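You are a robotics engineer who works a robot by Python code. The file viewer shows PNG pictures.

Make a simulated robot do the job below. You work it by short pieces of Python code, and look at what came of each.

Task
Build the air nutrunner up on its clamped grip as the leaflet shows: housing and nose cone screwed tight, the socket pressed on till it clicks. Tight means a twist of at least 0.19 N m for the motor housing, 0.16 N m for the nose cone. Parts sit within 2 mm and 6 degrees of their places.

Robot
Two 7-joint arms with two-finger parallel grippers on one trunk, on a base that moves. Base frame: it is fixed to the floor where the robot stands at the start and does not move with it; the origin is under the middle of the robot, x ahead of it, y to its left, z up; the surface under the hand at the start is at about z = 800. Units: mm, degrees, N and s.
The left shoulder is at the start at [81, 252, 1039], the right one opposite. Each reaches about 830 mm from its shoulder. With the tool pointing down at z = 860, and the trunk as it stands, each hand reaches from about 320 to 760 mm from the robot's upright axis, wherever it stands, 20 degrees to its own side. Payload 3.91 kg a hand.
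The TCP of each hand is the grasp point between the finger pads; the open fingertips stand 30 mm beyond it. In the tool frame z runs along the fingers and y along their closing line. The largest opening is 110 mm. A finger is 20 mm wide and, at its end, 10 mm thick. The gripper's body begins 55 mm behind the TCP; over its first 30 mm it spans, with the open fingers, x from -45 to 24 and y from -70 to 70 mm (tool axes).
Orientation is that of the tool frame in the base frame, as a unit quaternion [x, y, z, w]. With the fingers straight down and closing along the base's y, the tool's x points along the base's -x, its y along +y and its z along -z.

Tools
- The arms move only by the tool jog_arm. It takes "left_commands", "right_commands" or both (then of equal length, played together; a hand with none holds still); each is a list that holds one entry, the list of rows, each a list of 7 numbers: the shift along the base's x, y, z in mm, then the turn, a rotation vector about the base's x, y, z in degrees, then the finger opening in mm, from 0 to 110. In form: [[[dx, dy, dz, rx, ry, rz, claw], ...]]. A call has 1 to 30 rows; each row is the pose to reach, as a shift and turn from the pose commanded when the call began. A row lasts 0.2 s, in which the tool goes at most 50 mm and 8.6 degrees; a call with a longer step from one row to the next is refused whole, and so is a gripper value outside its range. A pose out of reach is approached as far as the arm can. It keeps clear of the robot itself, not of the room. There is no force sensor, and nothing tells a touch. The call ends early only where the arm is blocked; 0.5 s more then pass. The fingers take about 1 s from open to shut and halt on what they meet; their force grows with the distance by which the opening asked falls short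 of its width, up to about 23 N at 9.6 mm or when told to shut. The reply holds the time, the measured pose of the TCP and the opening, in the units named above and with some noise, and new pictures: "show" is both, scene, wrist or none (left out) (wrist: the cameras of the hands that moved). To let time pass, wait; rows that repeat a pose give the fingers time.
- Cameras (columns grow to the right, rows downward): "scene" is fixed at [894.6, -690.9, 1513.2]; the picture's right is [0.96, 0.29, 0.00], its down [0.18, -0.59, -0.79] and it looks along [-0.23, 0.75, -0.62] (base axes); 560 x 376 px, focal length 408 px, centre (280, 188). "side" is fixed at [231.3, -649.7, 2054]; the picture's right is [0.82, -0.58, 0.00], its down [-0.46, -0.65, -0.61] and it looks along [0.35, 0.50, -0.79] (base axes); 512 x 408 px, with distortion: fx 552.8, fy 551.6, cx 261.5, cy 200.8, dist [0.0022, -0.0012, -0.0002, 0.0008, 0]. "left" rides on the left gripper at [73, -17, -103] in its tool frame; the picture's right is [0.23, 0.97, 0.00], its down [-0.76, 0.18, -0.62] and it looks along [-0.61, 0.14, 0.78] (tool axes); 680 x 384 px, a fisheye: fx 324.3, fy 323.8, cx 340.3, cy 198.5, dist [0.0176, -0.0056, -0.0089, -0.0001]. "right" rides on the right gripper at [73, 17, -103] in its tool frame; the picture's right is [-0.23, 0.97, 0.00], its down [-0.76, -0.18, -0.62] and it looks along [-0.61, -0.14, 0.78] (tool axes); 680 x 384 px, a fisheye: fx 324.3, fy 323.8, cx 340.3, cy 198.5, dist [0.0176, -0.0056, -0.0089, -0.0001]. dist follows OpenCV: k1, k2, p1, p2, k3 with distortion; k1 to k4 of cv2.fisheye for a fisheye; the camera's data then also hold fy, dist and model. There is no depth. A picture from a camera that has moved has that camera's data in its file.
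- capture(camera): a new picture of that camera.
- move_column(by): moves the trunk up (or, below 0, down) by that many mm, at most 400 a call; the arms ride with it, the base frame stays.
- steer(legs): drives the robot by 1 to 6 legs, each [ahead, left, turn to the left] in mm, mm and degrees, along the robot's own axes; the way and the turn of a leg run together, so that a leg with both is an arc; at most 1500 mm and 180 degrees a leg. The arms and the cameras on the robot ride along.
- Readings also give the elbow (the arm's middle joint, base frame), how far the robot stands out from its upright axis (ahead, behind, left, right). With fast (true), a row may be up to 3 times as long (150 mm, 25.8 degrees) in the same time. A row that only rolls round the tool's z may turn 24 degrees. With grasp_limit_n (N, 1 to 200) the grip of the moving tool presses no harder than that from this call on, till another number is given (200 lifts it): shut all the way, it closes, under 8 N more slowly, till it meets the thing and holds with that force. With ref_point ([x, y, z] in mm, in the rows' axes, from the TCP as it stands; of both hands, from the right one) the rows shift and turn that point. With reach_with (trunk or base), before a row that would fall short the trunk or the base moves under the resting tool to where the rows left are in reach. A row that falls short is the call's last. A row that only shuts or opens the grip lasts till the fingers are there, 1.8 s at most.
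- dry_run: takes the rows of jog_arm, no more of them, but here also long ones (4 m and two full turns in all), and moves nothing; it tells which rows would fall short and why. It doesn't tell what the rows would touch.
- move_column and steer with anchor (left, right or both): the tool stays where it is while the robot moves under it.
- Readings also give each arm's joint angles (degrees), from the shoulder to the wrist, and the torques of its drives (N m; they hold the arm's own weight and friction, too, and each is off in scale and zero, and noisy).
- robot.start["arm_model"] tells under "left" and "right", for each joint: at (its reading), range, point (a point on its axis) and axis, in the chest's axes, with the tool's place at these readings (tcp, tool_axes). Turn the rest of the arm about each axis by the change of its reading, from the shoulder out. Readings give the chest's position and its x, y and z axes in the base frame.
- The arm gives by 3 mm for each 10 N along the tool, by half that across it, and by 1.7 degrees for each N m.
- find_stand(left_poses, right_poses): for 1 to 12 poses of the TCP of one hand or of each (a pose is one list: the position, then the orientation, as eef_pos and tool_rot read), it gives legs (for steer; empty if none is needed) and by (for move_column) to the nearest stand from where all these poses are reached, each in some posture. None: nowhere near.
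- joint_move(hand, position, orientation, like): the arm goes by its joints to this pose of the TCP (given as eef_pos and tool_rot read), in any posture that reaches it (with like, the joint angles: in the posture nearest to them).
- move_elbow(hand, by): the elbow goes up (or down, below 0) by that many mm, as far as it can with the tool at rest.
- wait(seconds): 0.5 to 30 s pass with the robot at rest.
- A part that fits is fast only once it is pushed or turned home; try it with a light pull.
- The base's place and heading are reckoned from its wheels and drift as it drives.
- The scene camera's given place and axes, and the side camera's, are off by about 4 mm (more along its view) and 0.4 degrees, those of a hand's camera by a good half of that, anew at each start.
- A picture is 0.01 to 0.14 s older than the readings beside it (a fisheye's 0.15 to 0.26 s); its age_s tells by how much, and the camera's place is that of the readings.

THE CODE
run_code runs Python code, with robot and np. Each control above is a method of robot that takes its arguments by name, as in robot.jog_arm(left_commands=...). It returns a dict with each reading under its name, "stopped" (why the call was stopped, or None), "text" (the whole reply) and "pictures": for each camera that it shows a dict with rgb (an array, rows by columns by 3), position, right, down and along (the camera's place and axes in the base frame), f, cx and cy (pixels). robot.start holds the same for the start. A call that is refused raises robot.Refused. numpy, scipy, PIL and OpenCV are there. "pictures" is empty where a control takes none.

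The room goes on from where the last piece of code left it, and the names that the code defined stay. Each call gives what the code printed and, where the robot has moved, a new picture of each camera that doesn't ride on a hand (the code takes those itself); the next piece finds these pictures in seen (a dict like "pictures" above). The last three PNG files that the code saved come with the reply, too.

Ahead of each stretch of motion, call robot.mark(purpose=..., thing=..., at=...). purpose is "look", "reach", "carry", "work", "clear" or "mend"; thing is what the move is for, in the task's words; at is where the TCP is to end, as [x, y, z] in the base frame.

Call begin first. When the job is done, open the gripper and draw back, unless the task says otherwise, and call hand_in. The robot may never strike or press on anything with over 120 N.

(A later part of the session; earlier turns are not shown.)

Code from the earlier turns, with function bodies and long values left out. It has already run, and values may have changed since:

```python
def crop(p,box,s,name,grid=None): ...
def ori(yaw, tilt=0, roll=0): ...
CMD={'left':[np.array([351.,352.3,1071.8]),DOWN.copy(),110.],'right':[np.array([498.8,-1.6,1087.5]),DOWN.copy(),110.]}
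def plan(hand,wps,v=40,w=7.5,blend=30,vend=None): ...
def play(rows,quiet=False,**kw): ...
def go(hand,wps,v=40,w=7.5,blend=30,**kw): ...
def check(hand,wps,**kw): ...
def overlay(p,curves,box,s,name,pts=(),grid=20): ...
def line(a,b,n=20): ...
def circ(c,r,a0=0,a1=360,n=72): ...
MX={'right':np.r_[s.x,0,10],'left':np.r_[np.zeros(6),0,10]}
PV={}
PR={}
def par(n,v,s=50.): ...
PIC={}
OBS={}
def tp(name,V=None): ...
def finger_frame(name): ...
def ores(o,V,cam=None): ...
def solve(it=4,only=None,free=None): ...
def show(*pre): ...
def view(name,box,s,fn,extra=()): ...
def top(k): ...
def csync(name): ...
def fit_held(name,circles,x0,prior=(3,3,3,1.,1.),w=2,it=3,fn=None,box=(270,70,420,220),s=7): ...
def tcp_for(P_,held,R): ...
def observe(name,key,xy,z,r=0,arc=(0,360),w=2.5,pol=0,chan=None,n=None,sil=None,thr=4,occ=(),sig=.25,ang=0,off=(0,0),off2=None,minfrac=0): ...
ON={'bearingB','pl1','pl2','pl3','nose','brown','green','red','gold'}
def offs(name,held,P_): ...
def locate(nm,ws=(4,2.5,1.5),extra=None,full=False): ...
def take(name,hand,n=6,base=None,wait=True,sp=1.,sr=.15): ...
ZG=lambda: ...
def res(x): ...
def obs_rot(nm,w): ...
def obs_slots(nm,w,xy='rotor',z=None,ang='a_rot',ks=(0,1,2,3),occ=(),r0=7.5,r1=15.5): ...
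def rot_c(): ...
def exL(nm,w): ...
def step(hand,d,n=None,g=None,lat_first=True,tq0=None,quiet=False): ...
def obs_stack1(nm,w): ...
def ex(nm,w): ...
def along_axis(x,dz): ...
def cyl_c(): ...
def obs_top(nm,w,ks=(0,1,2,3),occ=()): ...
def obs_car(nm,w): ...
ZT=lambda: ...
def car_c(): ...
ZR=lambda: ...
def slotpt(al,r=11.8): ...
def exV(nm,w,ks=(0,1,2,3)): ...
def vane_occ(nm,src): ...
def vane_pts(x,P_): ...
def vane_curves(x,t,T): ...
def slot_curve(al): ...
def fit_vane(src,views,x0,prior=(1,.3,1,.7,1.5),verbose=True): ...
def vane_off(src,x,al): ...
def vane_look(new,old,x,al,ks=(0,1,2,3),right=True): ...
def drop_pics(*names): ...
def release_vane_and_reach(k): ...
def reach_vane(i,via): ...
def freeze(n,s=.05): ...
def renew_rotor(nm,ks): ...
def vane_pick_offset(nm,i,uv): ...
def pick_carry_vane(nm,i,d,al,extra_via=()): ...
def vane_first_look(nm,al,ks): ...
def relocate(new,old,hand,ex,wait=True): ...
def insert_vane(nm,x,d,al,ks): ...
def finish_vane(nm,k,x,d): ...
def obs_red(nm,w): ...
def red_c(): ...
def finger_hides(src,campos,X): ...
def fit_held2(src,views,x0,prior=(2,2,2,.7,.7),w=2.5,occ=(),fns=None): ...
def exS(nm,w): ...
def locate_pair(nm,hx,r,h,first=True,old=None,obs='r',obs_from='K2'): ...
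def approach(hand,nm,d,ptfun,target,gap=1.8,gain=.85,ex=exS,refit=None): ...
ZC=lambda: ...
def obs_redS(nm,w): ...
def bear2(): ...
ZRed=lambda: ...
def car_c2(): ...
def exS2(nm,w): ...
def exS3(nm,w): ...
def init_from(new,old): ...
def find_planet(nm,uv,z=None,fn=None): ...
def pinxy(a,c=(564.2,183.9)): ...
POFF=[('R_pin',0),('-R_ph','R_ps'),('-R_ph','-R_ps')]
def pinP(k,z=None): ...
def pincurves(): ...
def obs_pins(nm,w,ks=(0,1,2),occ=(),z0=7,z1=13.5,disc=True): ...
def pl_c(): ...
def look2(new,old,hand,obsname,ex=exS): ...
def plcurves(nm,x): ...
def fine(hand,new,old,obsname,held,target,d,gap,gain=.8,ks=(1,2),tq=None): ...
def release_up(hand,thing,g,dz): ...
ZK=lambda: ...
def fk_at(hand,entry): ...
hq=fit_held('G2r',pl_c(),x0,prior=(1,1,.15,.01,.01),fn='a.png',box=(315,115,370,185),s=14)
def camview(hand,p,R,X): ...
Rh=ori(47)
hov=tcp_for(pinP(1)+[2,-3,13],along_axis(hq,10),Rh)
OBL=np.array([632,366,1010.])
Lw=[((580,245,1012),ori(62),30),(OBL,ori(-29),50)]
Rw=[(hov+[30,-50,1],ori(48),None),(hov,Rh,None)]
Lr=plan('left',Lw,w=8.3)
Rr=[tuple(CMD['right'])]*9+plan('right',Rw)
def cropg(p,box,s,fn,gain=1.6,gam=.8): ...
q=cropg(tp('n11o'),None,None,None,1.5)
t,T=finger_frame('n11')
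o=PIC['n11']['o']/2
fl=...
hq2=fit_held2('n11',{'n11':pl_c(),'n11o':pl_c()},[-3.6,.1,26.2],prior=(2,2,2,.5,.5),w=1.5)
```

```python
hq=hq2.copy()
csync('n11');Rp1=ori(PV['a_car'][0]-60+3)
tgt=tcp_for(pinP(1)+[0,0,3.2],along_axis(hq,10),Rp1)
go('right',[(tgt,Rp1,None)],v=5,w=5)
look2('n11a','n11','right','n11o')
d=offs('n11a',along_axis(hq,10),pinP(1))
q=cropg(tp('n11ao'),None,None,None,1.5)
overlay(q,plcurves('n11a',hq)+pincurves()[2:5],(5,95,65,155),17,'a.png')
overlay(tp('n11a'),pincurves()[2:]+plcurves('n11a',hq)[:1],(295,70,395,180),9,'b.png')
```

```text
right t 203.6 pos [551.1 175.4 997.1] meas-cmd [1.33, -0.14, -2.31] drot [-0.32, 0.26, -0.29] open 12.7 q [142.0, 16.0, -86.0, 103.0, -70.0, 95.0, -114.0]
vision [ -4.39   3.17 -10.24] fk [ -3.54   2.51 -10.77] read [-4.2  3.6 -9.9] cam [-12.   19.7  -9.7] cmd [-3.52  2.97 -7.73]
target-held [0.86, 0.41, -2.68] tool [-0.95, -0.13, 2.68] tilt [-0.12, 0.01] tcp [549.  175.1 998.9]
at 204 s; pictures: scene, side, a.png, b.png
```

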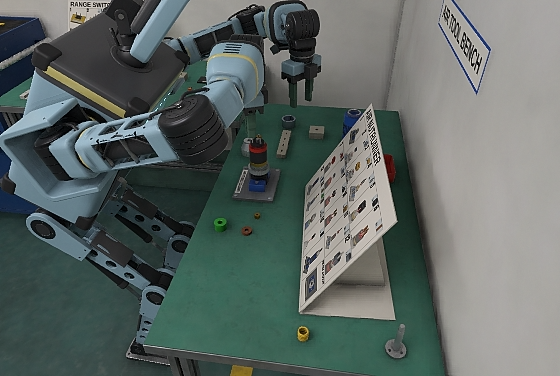

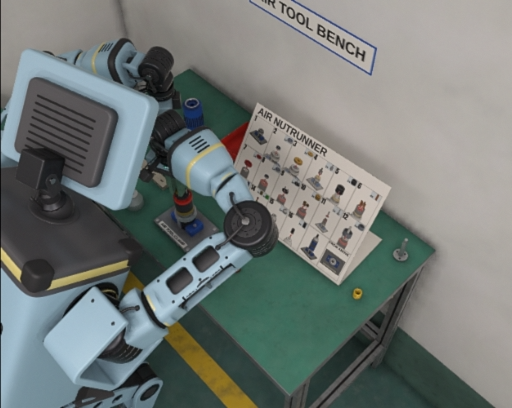

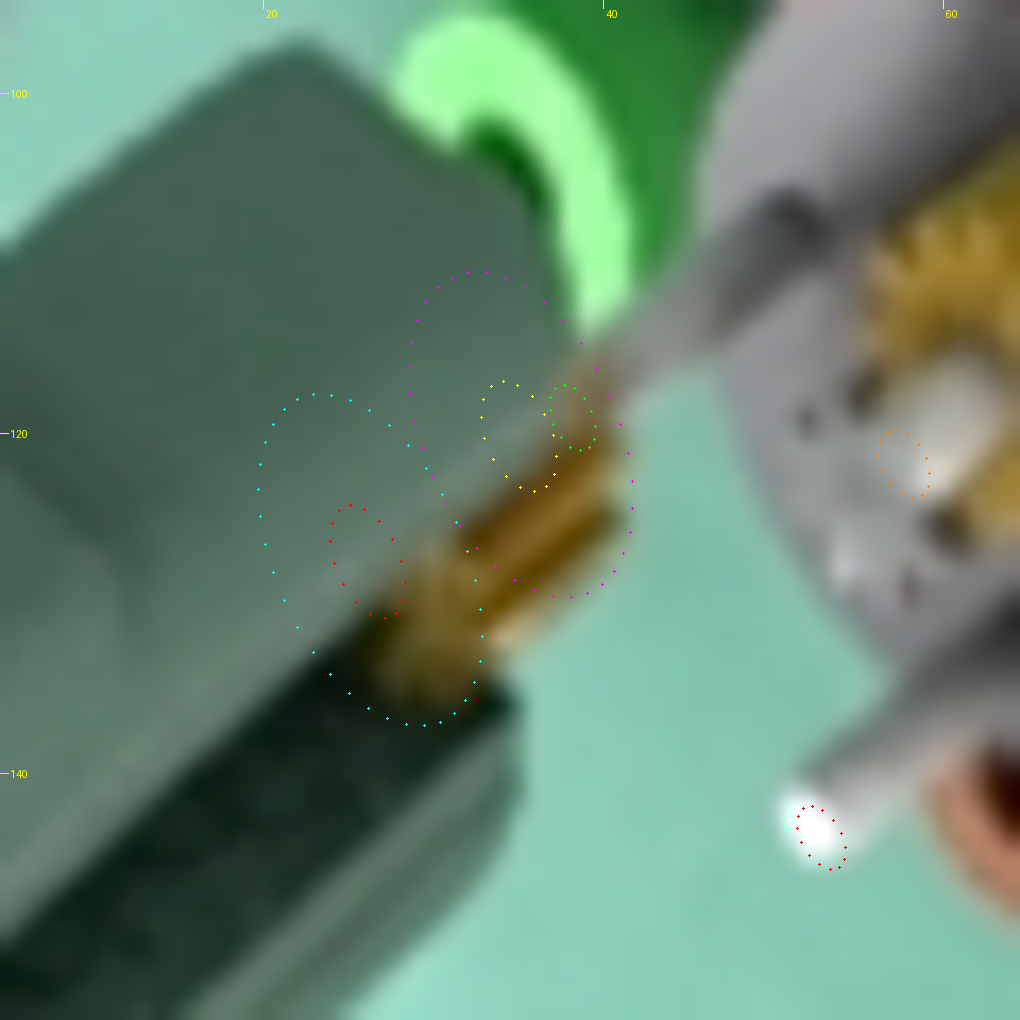

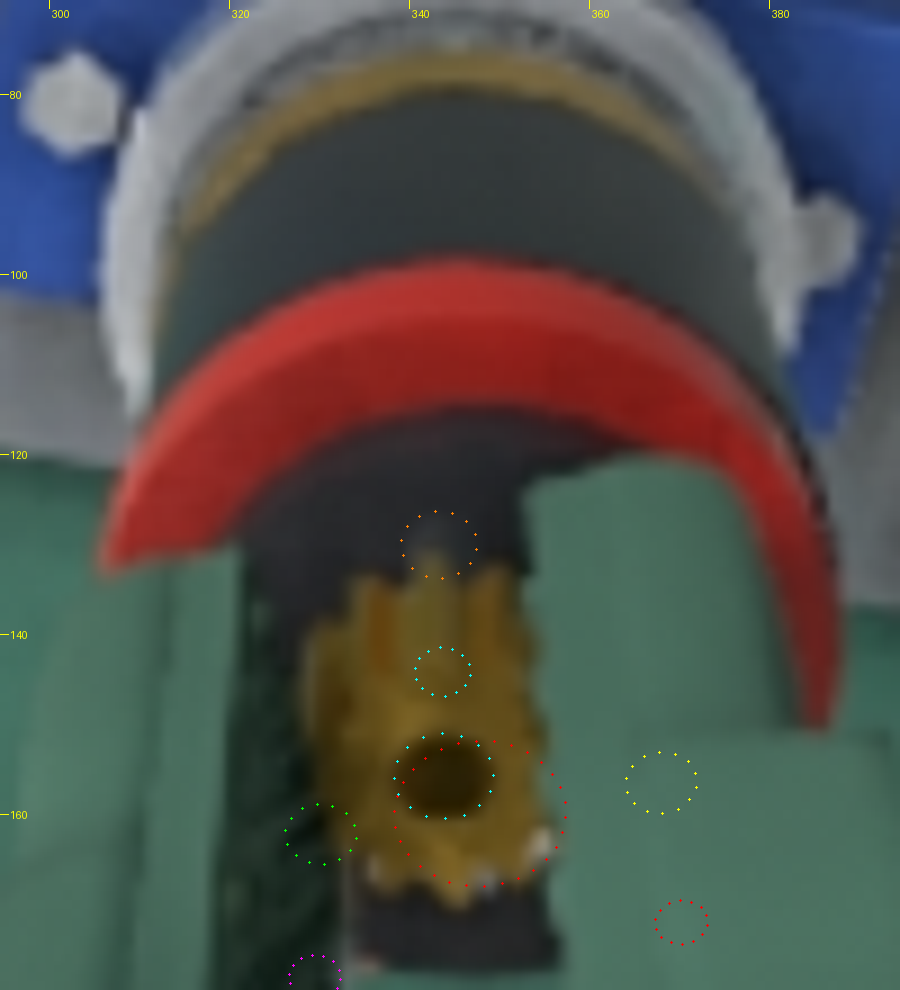

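```python
def carref(nm):
    observe(nm,'carSb','carS',top('grip')+('h_carS',-5.2),'r_carS',arc=(-60,60),w=1.5,chan=(1,-.5,0),pol=1,sig=.4);solve(2,only=[nm],free=['d_'+nm])
carref('n11a');d=offs('n11a',along_axis(hq,10),pinP(1))
d=fine('right','n11b','n11a','n11o',along_axis(hq,10),pinP(1),d,1.2,gain=.75,ks=None)
carref('n11b');d=offs('n11b',along_axis(hq,10),pinP(1))
if np.hypot(*d[:2])<.5:
    tq=PIC['n11b']['tq']
    d=fine('right','n11c','n11b','n11o',along_axis(hq,10),pinP(1),d,-4.,gain=.6,ks=None)
    nm='n11c'
else: nm='n11b'
fit_held(nm,pl_c(),hq,prior=(1,1,.05,.01,.01))
q=cropg(tp(nm+'o'),None,None,None,1.5)
overlay(q,plcurves(nm,hq)+pincurves()[2:5],(5,90,70,155),15,'a.png')
overlay(tp(nm),pincurves()[2:]+plcurves(nm,hq)[:1],(295,80,395,190),9,'b.png')
```

```text
target-held [0.72, 0.48, -2.72] tool [-0.87, -0.0, 2.71] tilt [-0.18, 0.03] tcp [549.2 175.  998.9]
asked [0.54, 0.36, -1.52] moved [1.1, 1.12, -1.49] force [ 0.8 -0.   0.3]
vision [ 0.72  1.31 -1.64] fk [ 0.6   1.   -1.67] read [ 0.1 -0.7 -1.4] cam [ 0.3  0.5 -2. ] cmd [ 0.54  0.36 -1.52]
target-held [-0.03, -0.84, -1.08] tool [0.49, -0.68, 1.08] tilt [-0.13, 0.04] tcp [549.9 176.4 997.3]
target-held [-0.19, -0.78, -1.12] tool [0.59, -0.55, 1.12] tilt [-0.2, 0.05] tcp [550.1 176.3 997.3]
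held [-3.51, -0.03, 26.1, -0.01, -0.03] [(14, 0.04)]
at 205 s; pictures: scene, side, a.png, b.png
```

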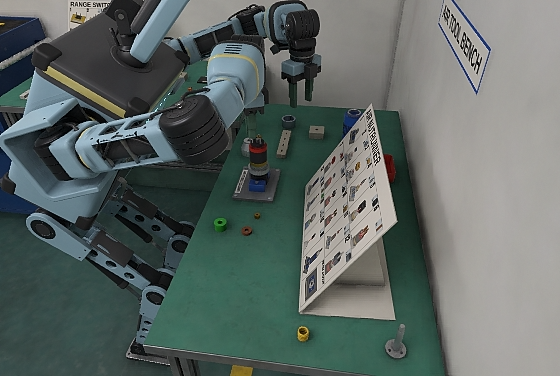

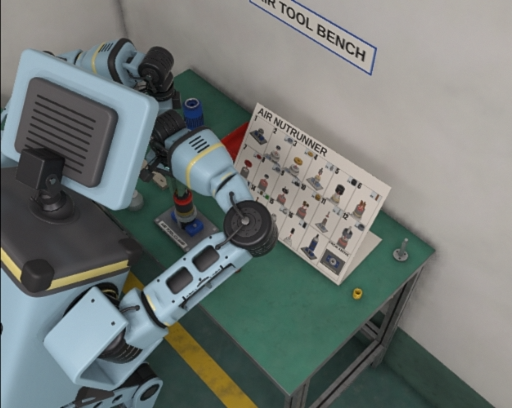

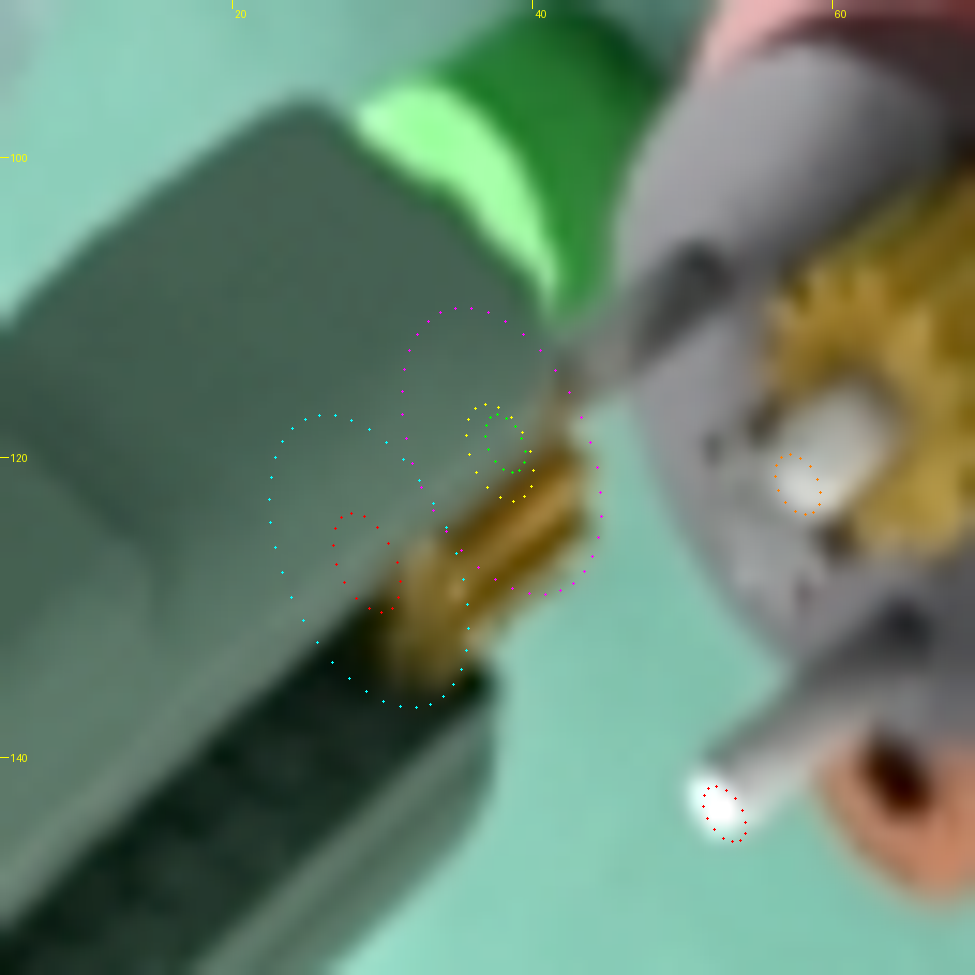

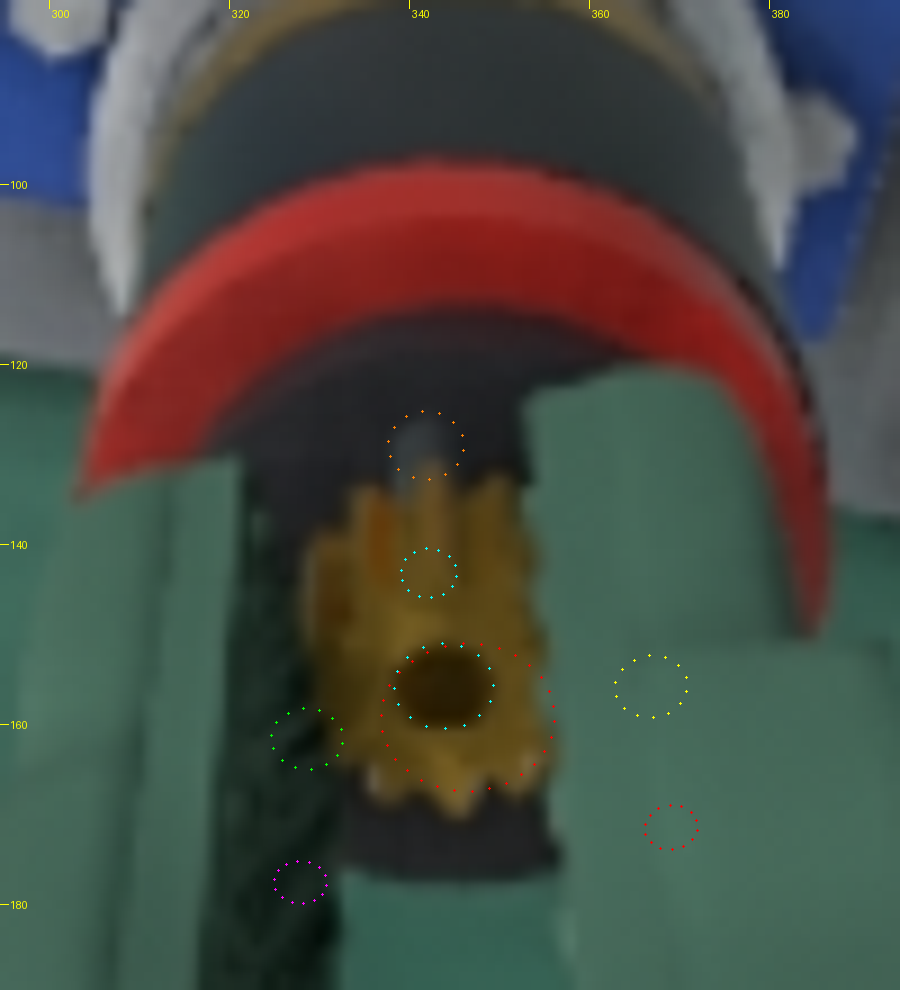

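```python
tq=PIC['n11b']['tq']
d=fine('right','n11c','n11b','n11o',along_axis(hq,10),pinP(1),np.array([-.15,-.8,-1.1]),-3.5,gain=.6,ks=None)
nm='n11c'
fit_held(nm,pl_c(),hq,prior=(1,1,.05,.01,.01))
q=cropg(tp(nm+'o'),None,None,None,1.5)
overlay(q,plcurves(nm,hq)+pincurves()[2:5],(5,90,70,155),15,'a.png')
overlay(tp(nm),pincurves()[2:]+plcurves(nm,hq)[:1],(295,80,395,190),9,'b.png')
```

```text
asked [-0.09, -0.48, -4.6] moved [-0.0, 0.64, -4.64] force [0.1 0.1 0.6]
vision [-0.07  0.19 -5.17] fk [-0.01  0.66 -4.04] read [ 0.1  1.6 -5.1] cam [ 1.5 -0.5 -6.7] cmd [-0.09 -0.48 -4.6 ]
target-held [-0.12, -0.93, 4.05] tool [0.63, -0.7, -4.05] tilt [-0.18, -0.01] tcp [550.  176.5 992.2]
held [-3.54, -0.06, 26.1, -0.01, -0.03] [(14, 0.05)]
at 206 s; pictures: scene, side, a.png, b.png
```

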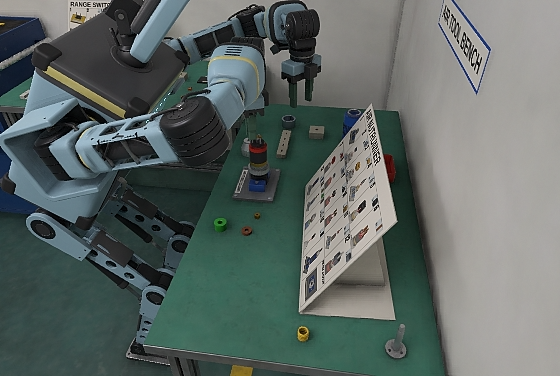

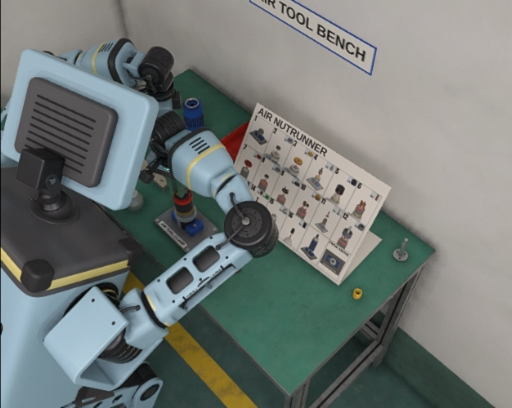

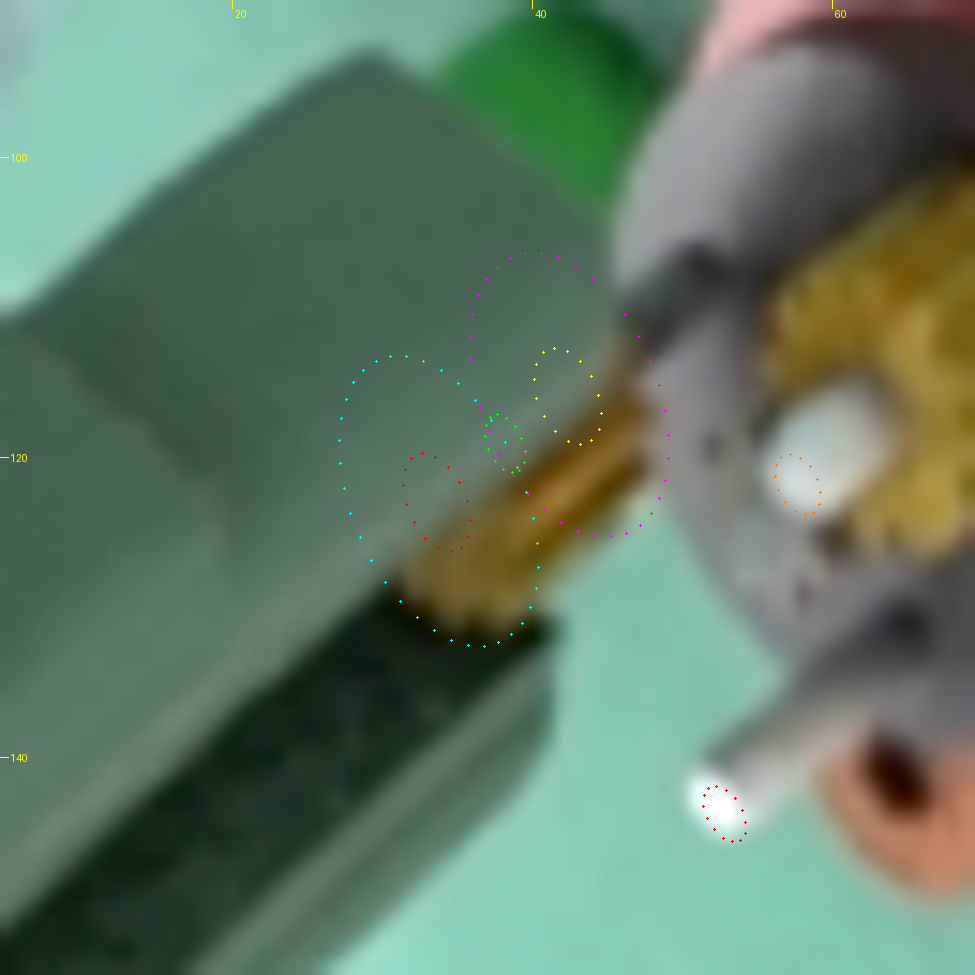

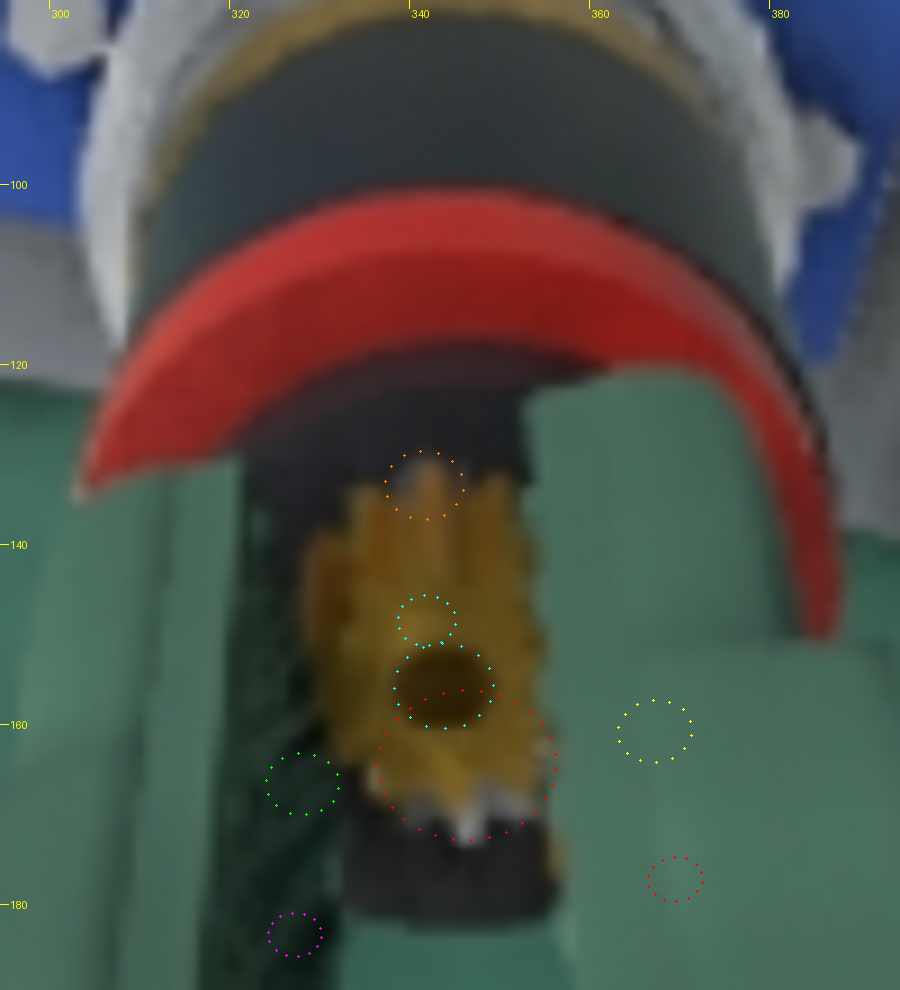

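```python
m,F=step('right',[-.1,-.5,-10.3],tq0=tq)
if F[2]<3.5:
    release_up('right','planet gear',21,22)
look2('n11d','n11c','right','n11o')
def planets(ks): return [circ(pinP(k,ZK()+10),7.4) for k in ks]
overlay(cropg(tp('n11do'),None,None,None,1.3),pincurves()[2:5]+planets((0,1)),(20,85,90,155),14,'a.png')
overlay(tp('n11d'),pincurves()[2:5]+planets((0,1)),(295,80,395,190),9,'b.png')
```

```text
asked [-0.1, -0.5, -10.3] moved [-0.69, -0.78, -12.47] force [ 0.7 -1.4  1.3]
right t 209.3 pos [ 550.7  175.8 1002.5] meas-cmd [0.58, 0.88, -2.5] drot [-0.32, 0.26, -0.18] open 21.4 q [144.0, 16.0, -86.0, 103.0, -69.0, 95.0, -115.0]
vision [-0.62 -0.58 11.79] fk [-0.27 -0.82  9.83] read [-0.7 -0.5 11.5] cam [-1.1  0.4 13.9] cmd [-0.1 -0.5 11.7]
at 210 s; pictures: scene, side, a.png, b.png
```

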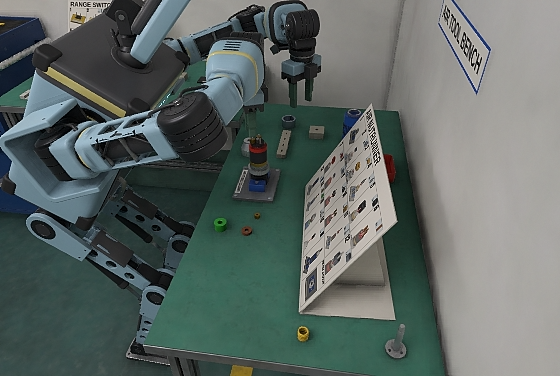

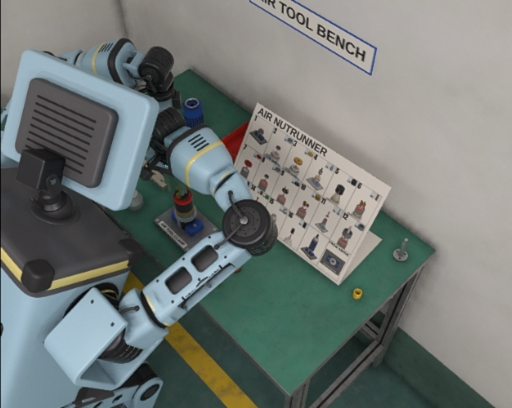

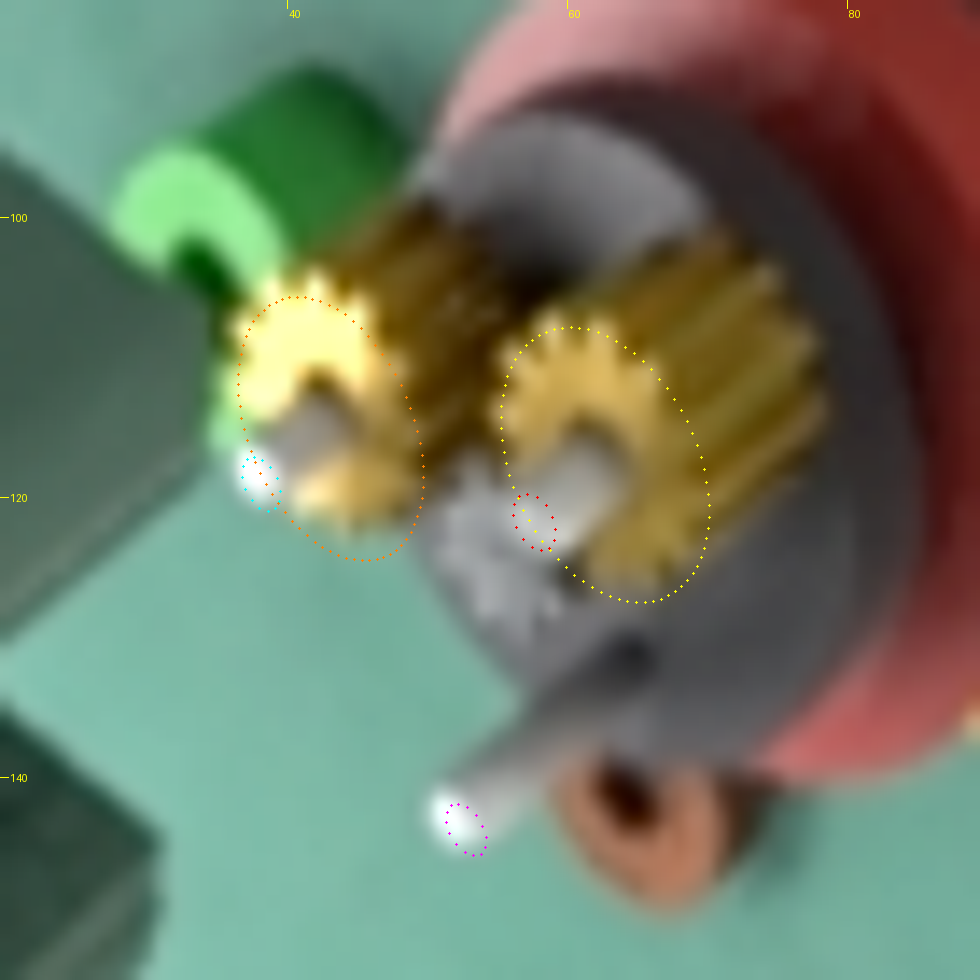

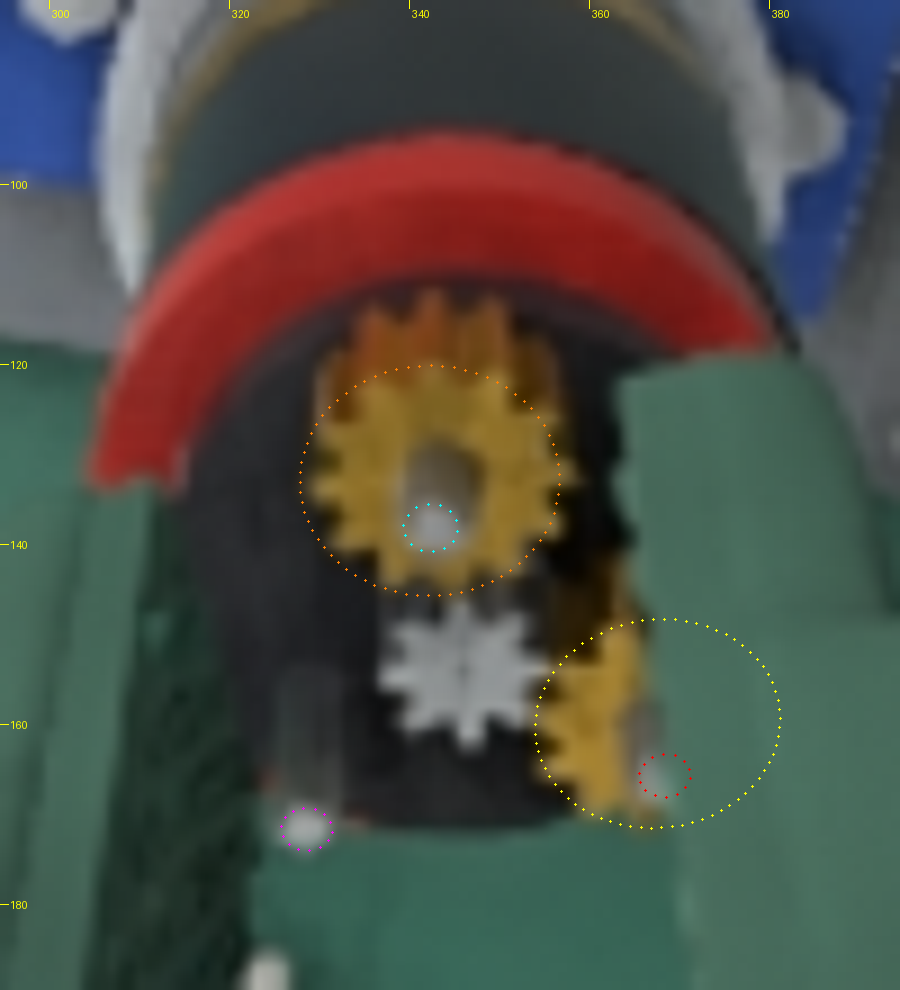

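```python
csync('n11d');R1=ori(0)
pg=np.r_[PV['pl1'],ZT()+3.0+31.6]-3.8*R1[:,0]
Rw=[((585,100,1005),ori(18),26),(pg+[0,0,60],R1,26),(pg,R1,24,22)]
check('right',Rw)
Rr=plan('right',Rw)+[(pg,R1,16),(pg,R1,9),(pg,R1,9)];print(len(Rr))
robot.mark(purpose='reach',thing='planet gear',at=pg.round(1).tolist())
play({'right':Rr});ON.discard('pl1')
take('n12','right');init_from('n12','n11d');print(finger_frame('n12')[0])
locate('n12',ws=(5,3,2,1.5),extra=exS);show('d_n12')
t,T=finger_frame('n12');x0=(np.r_[PV['pl1'],PV['zt'][0]+10.8]-t)@T;print(t,x0)
hr=fit_held('n12',pl_c(),x0,prior=(1,1,.1,.01,.01),fn='b.png',box=(315,105,370,175),s=14)
view('n12',(280,0,680,300),3,'a.png')
```

```text
9 rows; every row is in reach
12
right t 212.9 pos [609.8  52.1 833. ] meas-cmd [1.35, -0.73, -2.01] drot [-0.46, 0.34, -0.23] open 12.5 q [131.0, 37.0, -102.0, 114.0, -87.0, 82.0, -93.0]
[606.6  51.3 834.9]
d_n12 [0.28, -0.21, 0.66, -0.2, 0.03, -0.12] +- [0.03, 0.07, 0.04, 0.06, 0.04, 0.03]
[609.   52.6 834.1] [ 4.3  0.4 23.8]
held [4.5, 0.17, 23.78, -0.0, -0.0] [(8, 0.0)]
at 213 s; pictures: scene, side, b.png, a.png
```

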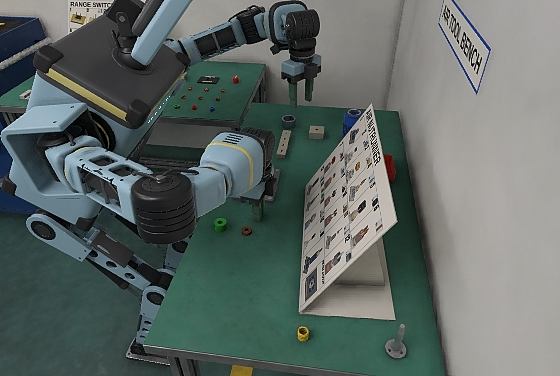

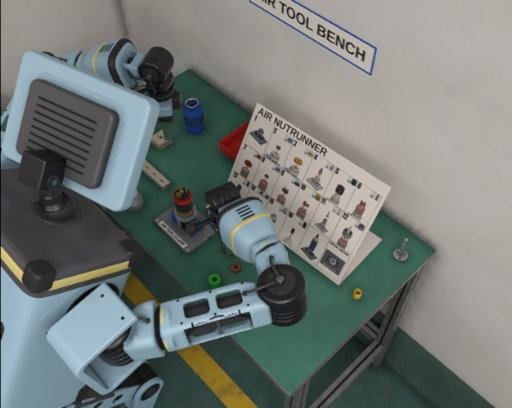

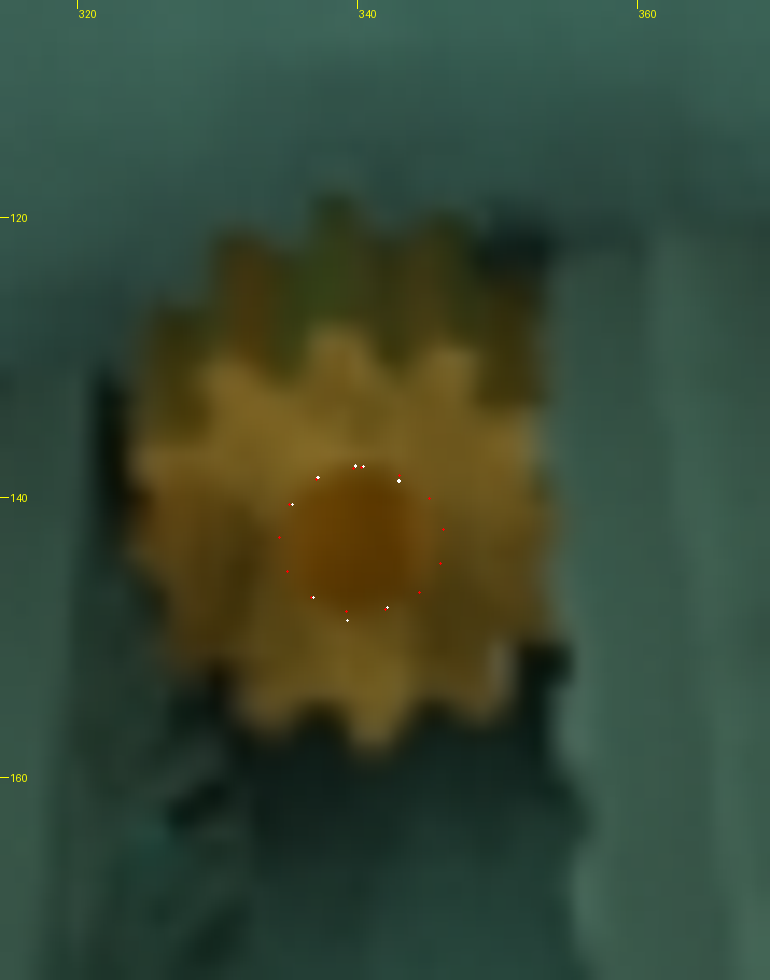

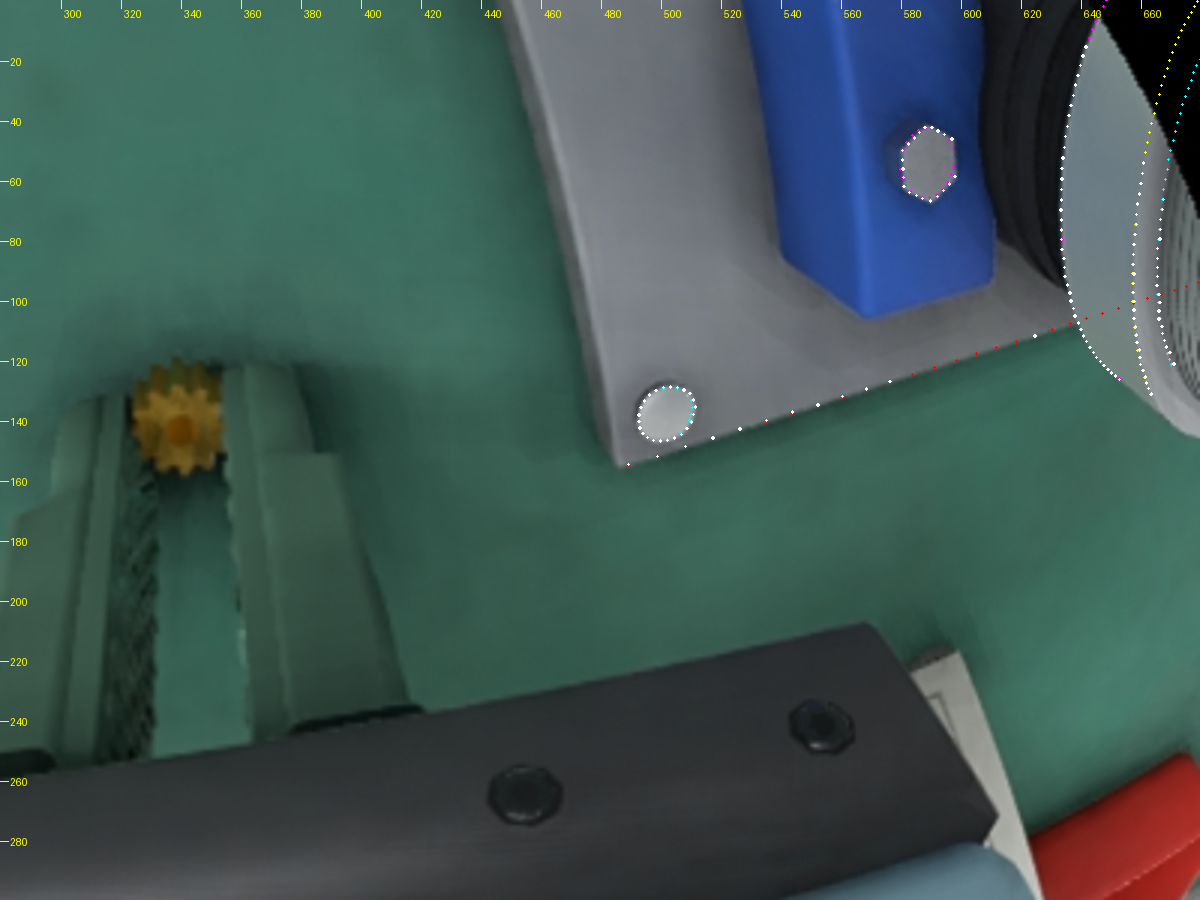

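```python
csync('n12');hr[:3]=(hr[:3]+x0)/2
Rp2=ori(PV['a_car'][0]-120)
hov=tcp_for(pinP(2)+[0,0,7],along_axis(hr,10),Rp2)
Rw=[(CMD['right'][0]+[0,0,60],None,None),((592,115,1004),ori(-18),None),(hov+[2,-15,2],Rp2,None),(hov,Rp2,None)]
check('right',Rw)
robot.mark(purpose='carry',thing='planet gear',at=hov.round(1).tolist())
go('right',Rw)
take('n13','right');init_from('n13','n12');take('n13o','left',wait=False)
for k in ['position','right','down','along','_R']: PIC['n13o'][k]=PIC['n11o'][k]
PV['d_n13o'][:]=PV['d_n11o']
locate('n13',ws=(6,4,2.5,1.5),extra=exS);show('d_n13')
d=offs('n13',along_axis(hr,10),pinP(2))
overlay(cropg(tp('n13o'),None,None,None,1.3),pincurves()[2:5]+plcurves('n13',hr),(15,100,85,175),13,'a.png')
overlay(tp('n13'),pincurves()[2:]+plcurves('n13',hr)[:1],(295,65,395,175),9,'b.png')
view('n13',(170,0,520,240),3,'c.png')
```

```text
8 rows; every row is in reach
right t 215.5 pos [ 577.   175.9 1000.3] meas-cmd [-0.77, 0.7, -0.59] drot [0.11, -0.03, 0.03] open 12.5 q [147.0, 16.0, -92.0, 99.0, -67.0, 91.0, -58.0]
d_n13 [-1.29, -1.69, -0.64, -0.05, 0.03, -0.05] +- [0.25, 0.24, 0.23, 0.08, 0.08, 0.06]
target-held [1.73, -1.69, -7.75] tool [-2.29, -0.66, 7.76] tilt [0.39, 0.02] tcp [ 575.8  176.9 1001.7]
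at 216 s; pictures: scene, side, a.png, b.png, c.png
```

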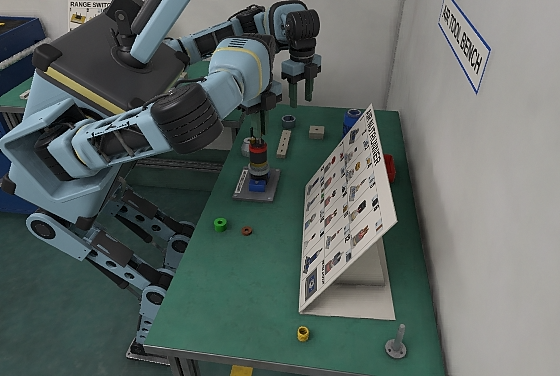

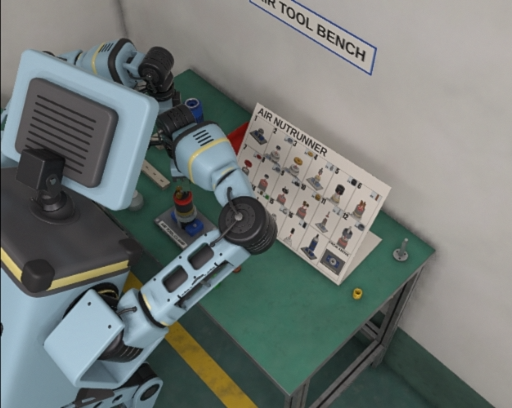

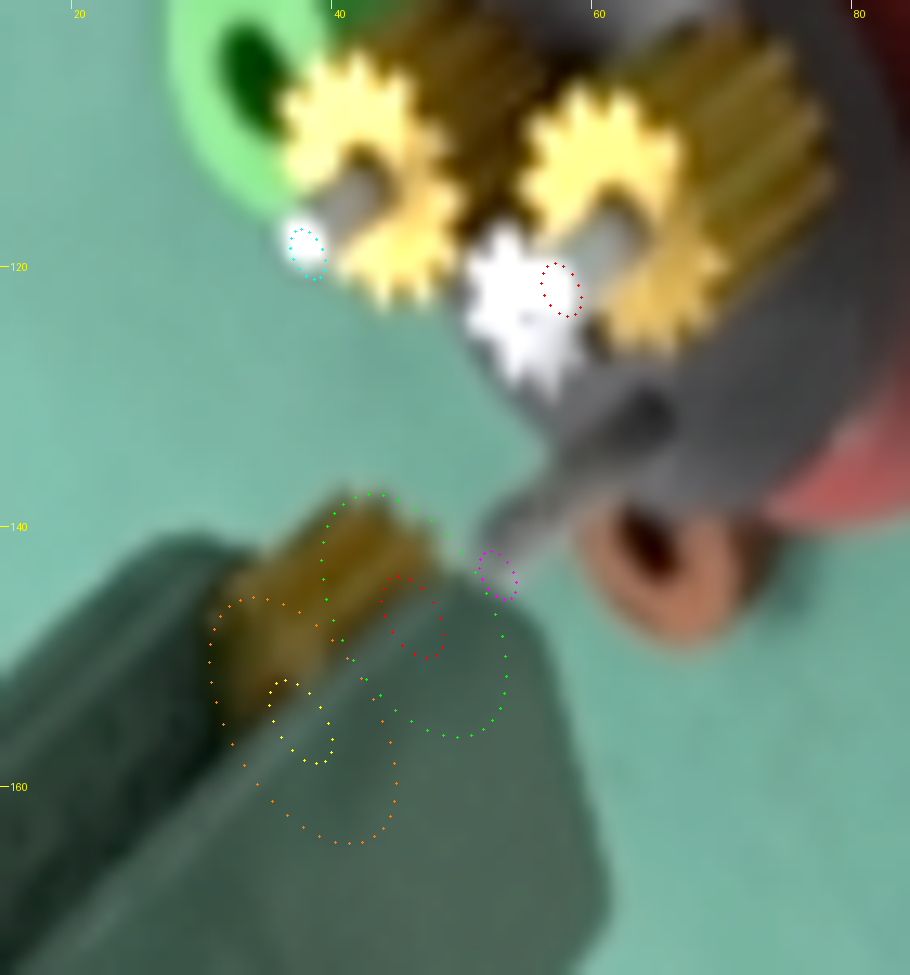

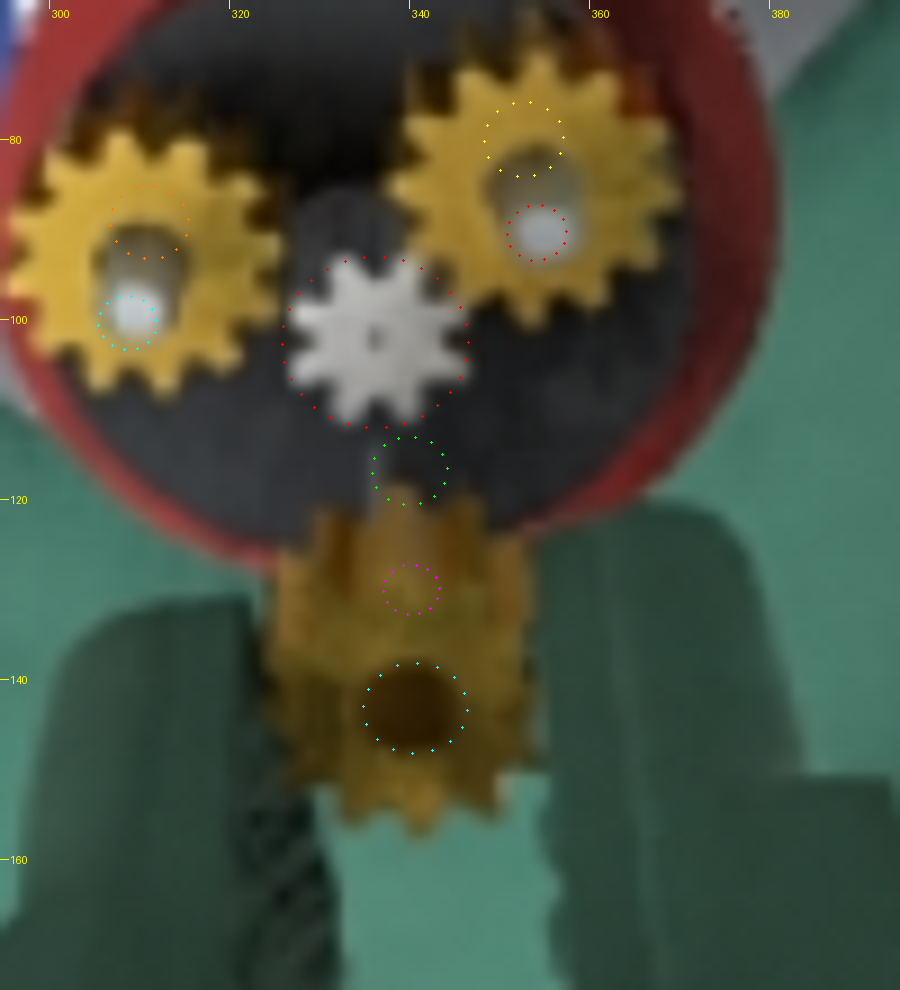

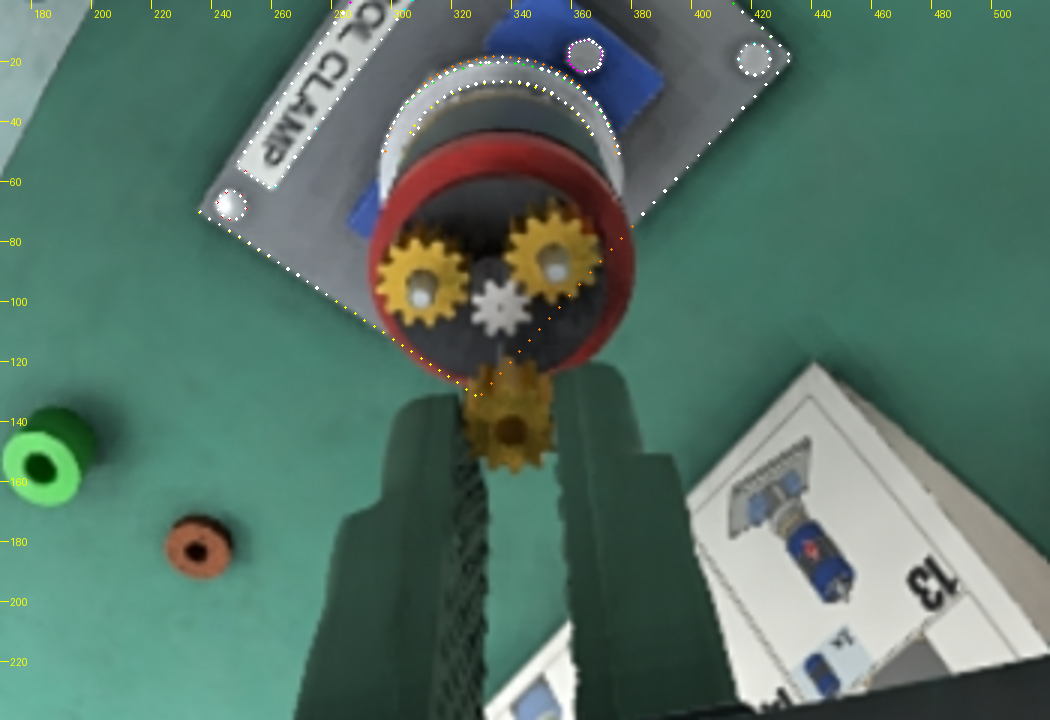

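```python
par('r_ptip',[1.45],.3)
def obs_tips(nm,ks,w=1.5):
    for k in ks: observe(nm,f'tip{k}','carS',top('grip')+('h_carS','h_pinS'),'r_ptip',w=w,pol=-1,chan=(0,0,1),ang='a_car',off=POFF[k],n=14,sig=.3,minfrac=.7)
def clear_car(*keep):
    for k in list(OBS):
        if k[1][:3] in('pin','car','tip') and 'carS' in OBS[k]['dep'] and k[0] not in keep: OBS.pop(k)
clear_car()
PR['carS']=(PV['carS'].copy(),np.array([.5,.5]));PR['a_car']=(PV['a_car'].copy(),np.array([4.]));freeze('h_pinS',.2)
for w in (2,1.3):
    obs_tips('n13',(0,1),w);obs_tips('n11d',(1,2),w);obs_tips('n11do',(1,2),w)
    observe('n11d','carSt','carS',top('grip')+('h_carS',),'r_carS',arc=(150,210),w=w,pol=1,chan=(0,1,0),occ=[(pinP(2)[:2],3.2,944,961)])
    observe('n13','carSt','carS',top('grip')+('h_carS',),'r_carS',arc=(100,260),w=w,pol=1,chan=(1,-.5,0),occ=[(pinP(2)[:2],9,960,980),(pinP(0)[:2],8,944,955),(pinP(1)[:2],8,944,955)])
    solve(3,only=['n13','n11d','n11do'],free=['carS','a_car','r_ptip','d_n13','d_n11d','h_pinS'])
show('carS','a_car','r_ptip','h_pinS');print([pinP(k).round(2).tolist() for k in range(3)])
for k,o in OBS.items():
    if k[0] in('n13','n11d','n11do') and k[1][:3] in('tip','car'): r=ores(o,PV);print(k,len(r),np.median(r).round(2),r.std().round(2),end='; ')
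print()
d=offs('n13',along_axis(hr,10),pinP(2))
d=fine('right','n13a','n13','n11o',along_axis(hr,10),pinP(2),d,2.3,gain=.85,ks=None)
def tipref(nm,ks): obs_tips(nm,ks,1.5);solve(2,only=[nm],free=['d_'+nm])
tipref('n13a',(0,1));d=offs('n13a',along_axis(hr,10),pinP(2))
overlay(cropg(tp('n13ao'),None,None,None,1.3),pincurves()[2:5]+plcurves('n13a',hr),(15,100,85,175),13,'a.png')
overlay(tp('n13a'),pincurves()[2:]+plcurves('n13a',hr)[:1],(295,65,395,175),9,'b.png')
```

```text
carS [563.06, 184.17] +- [0.13, 0.16]
a_car [90.54] +- [0.56]
[[562.95, 196.44, 960.11], [552.44, 177.82, 960.11], [573.81, 178.02, 960.11]]
('n11d', 'carSt') 10 0.05 0.36; ('n13', 'carSt') 19 0.05 0.19; 
target-held [1.35, -0.94, -7.95] tool [-1.61, -0.21, 7.95] tilt [0.35, 0.16] tcp [ 576.   176.5 1001.9]
asked [1.15, -0.8, -5.65] moved [1.62, -0.77, -6.99] force [-0.3  1.3 -0.9]
vision [ 1.86 -0.63 -6.73] fk [ 1.62 -0.77 -6.99] read [ 2.4  0.2 -5.5] cam [ 1.7 -1.6 -6.3] cmd [ 1.15 -0.8  -5.65]
target-held [-0.54, -0.21, -1.21] tool [0.37, -0.45, 1.21] tilt [0.4, -0.01] tcp [577.8 175.8 995.1]
target-held [-0.54, -0.21, -1.21] tool [0.38, -0.45, 1.21] tilt [0.39, -0.01] tcp [577.8 175.8 995.1]
at 217 s; pictures: scene, side, a.png, b.png
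```

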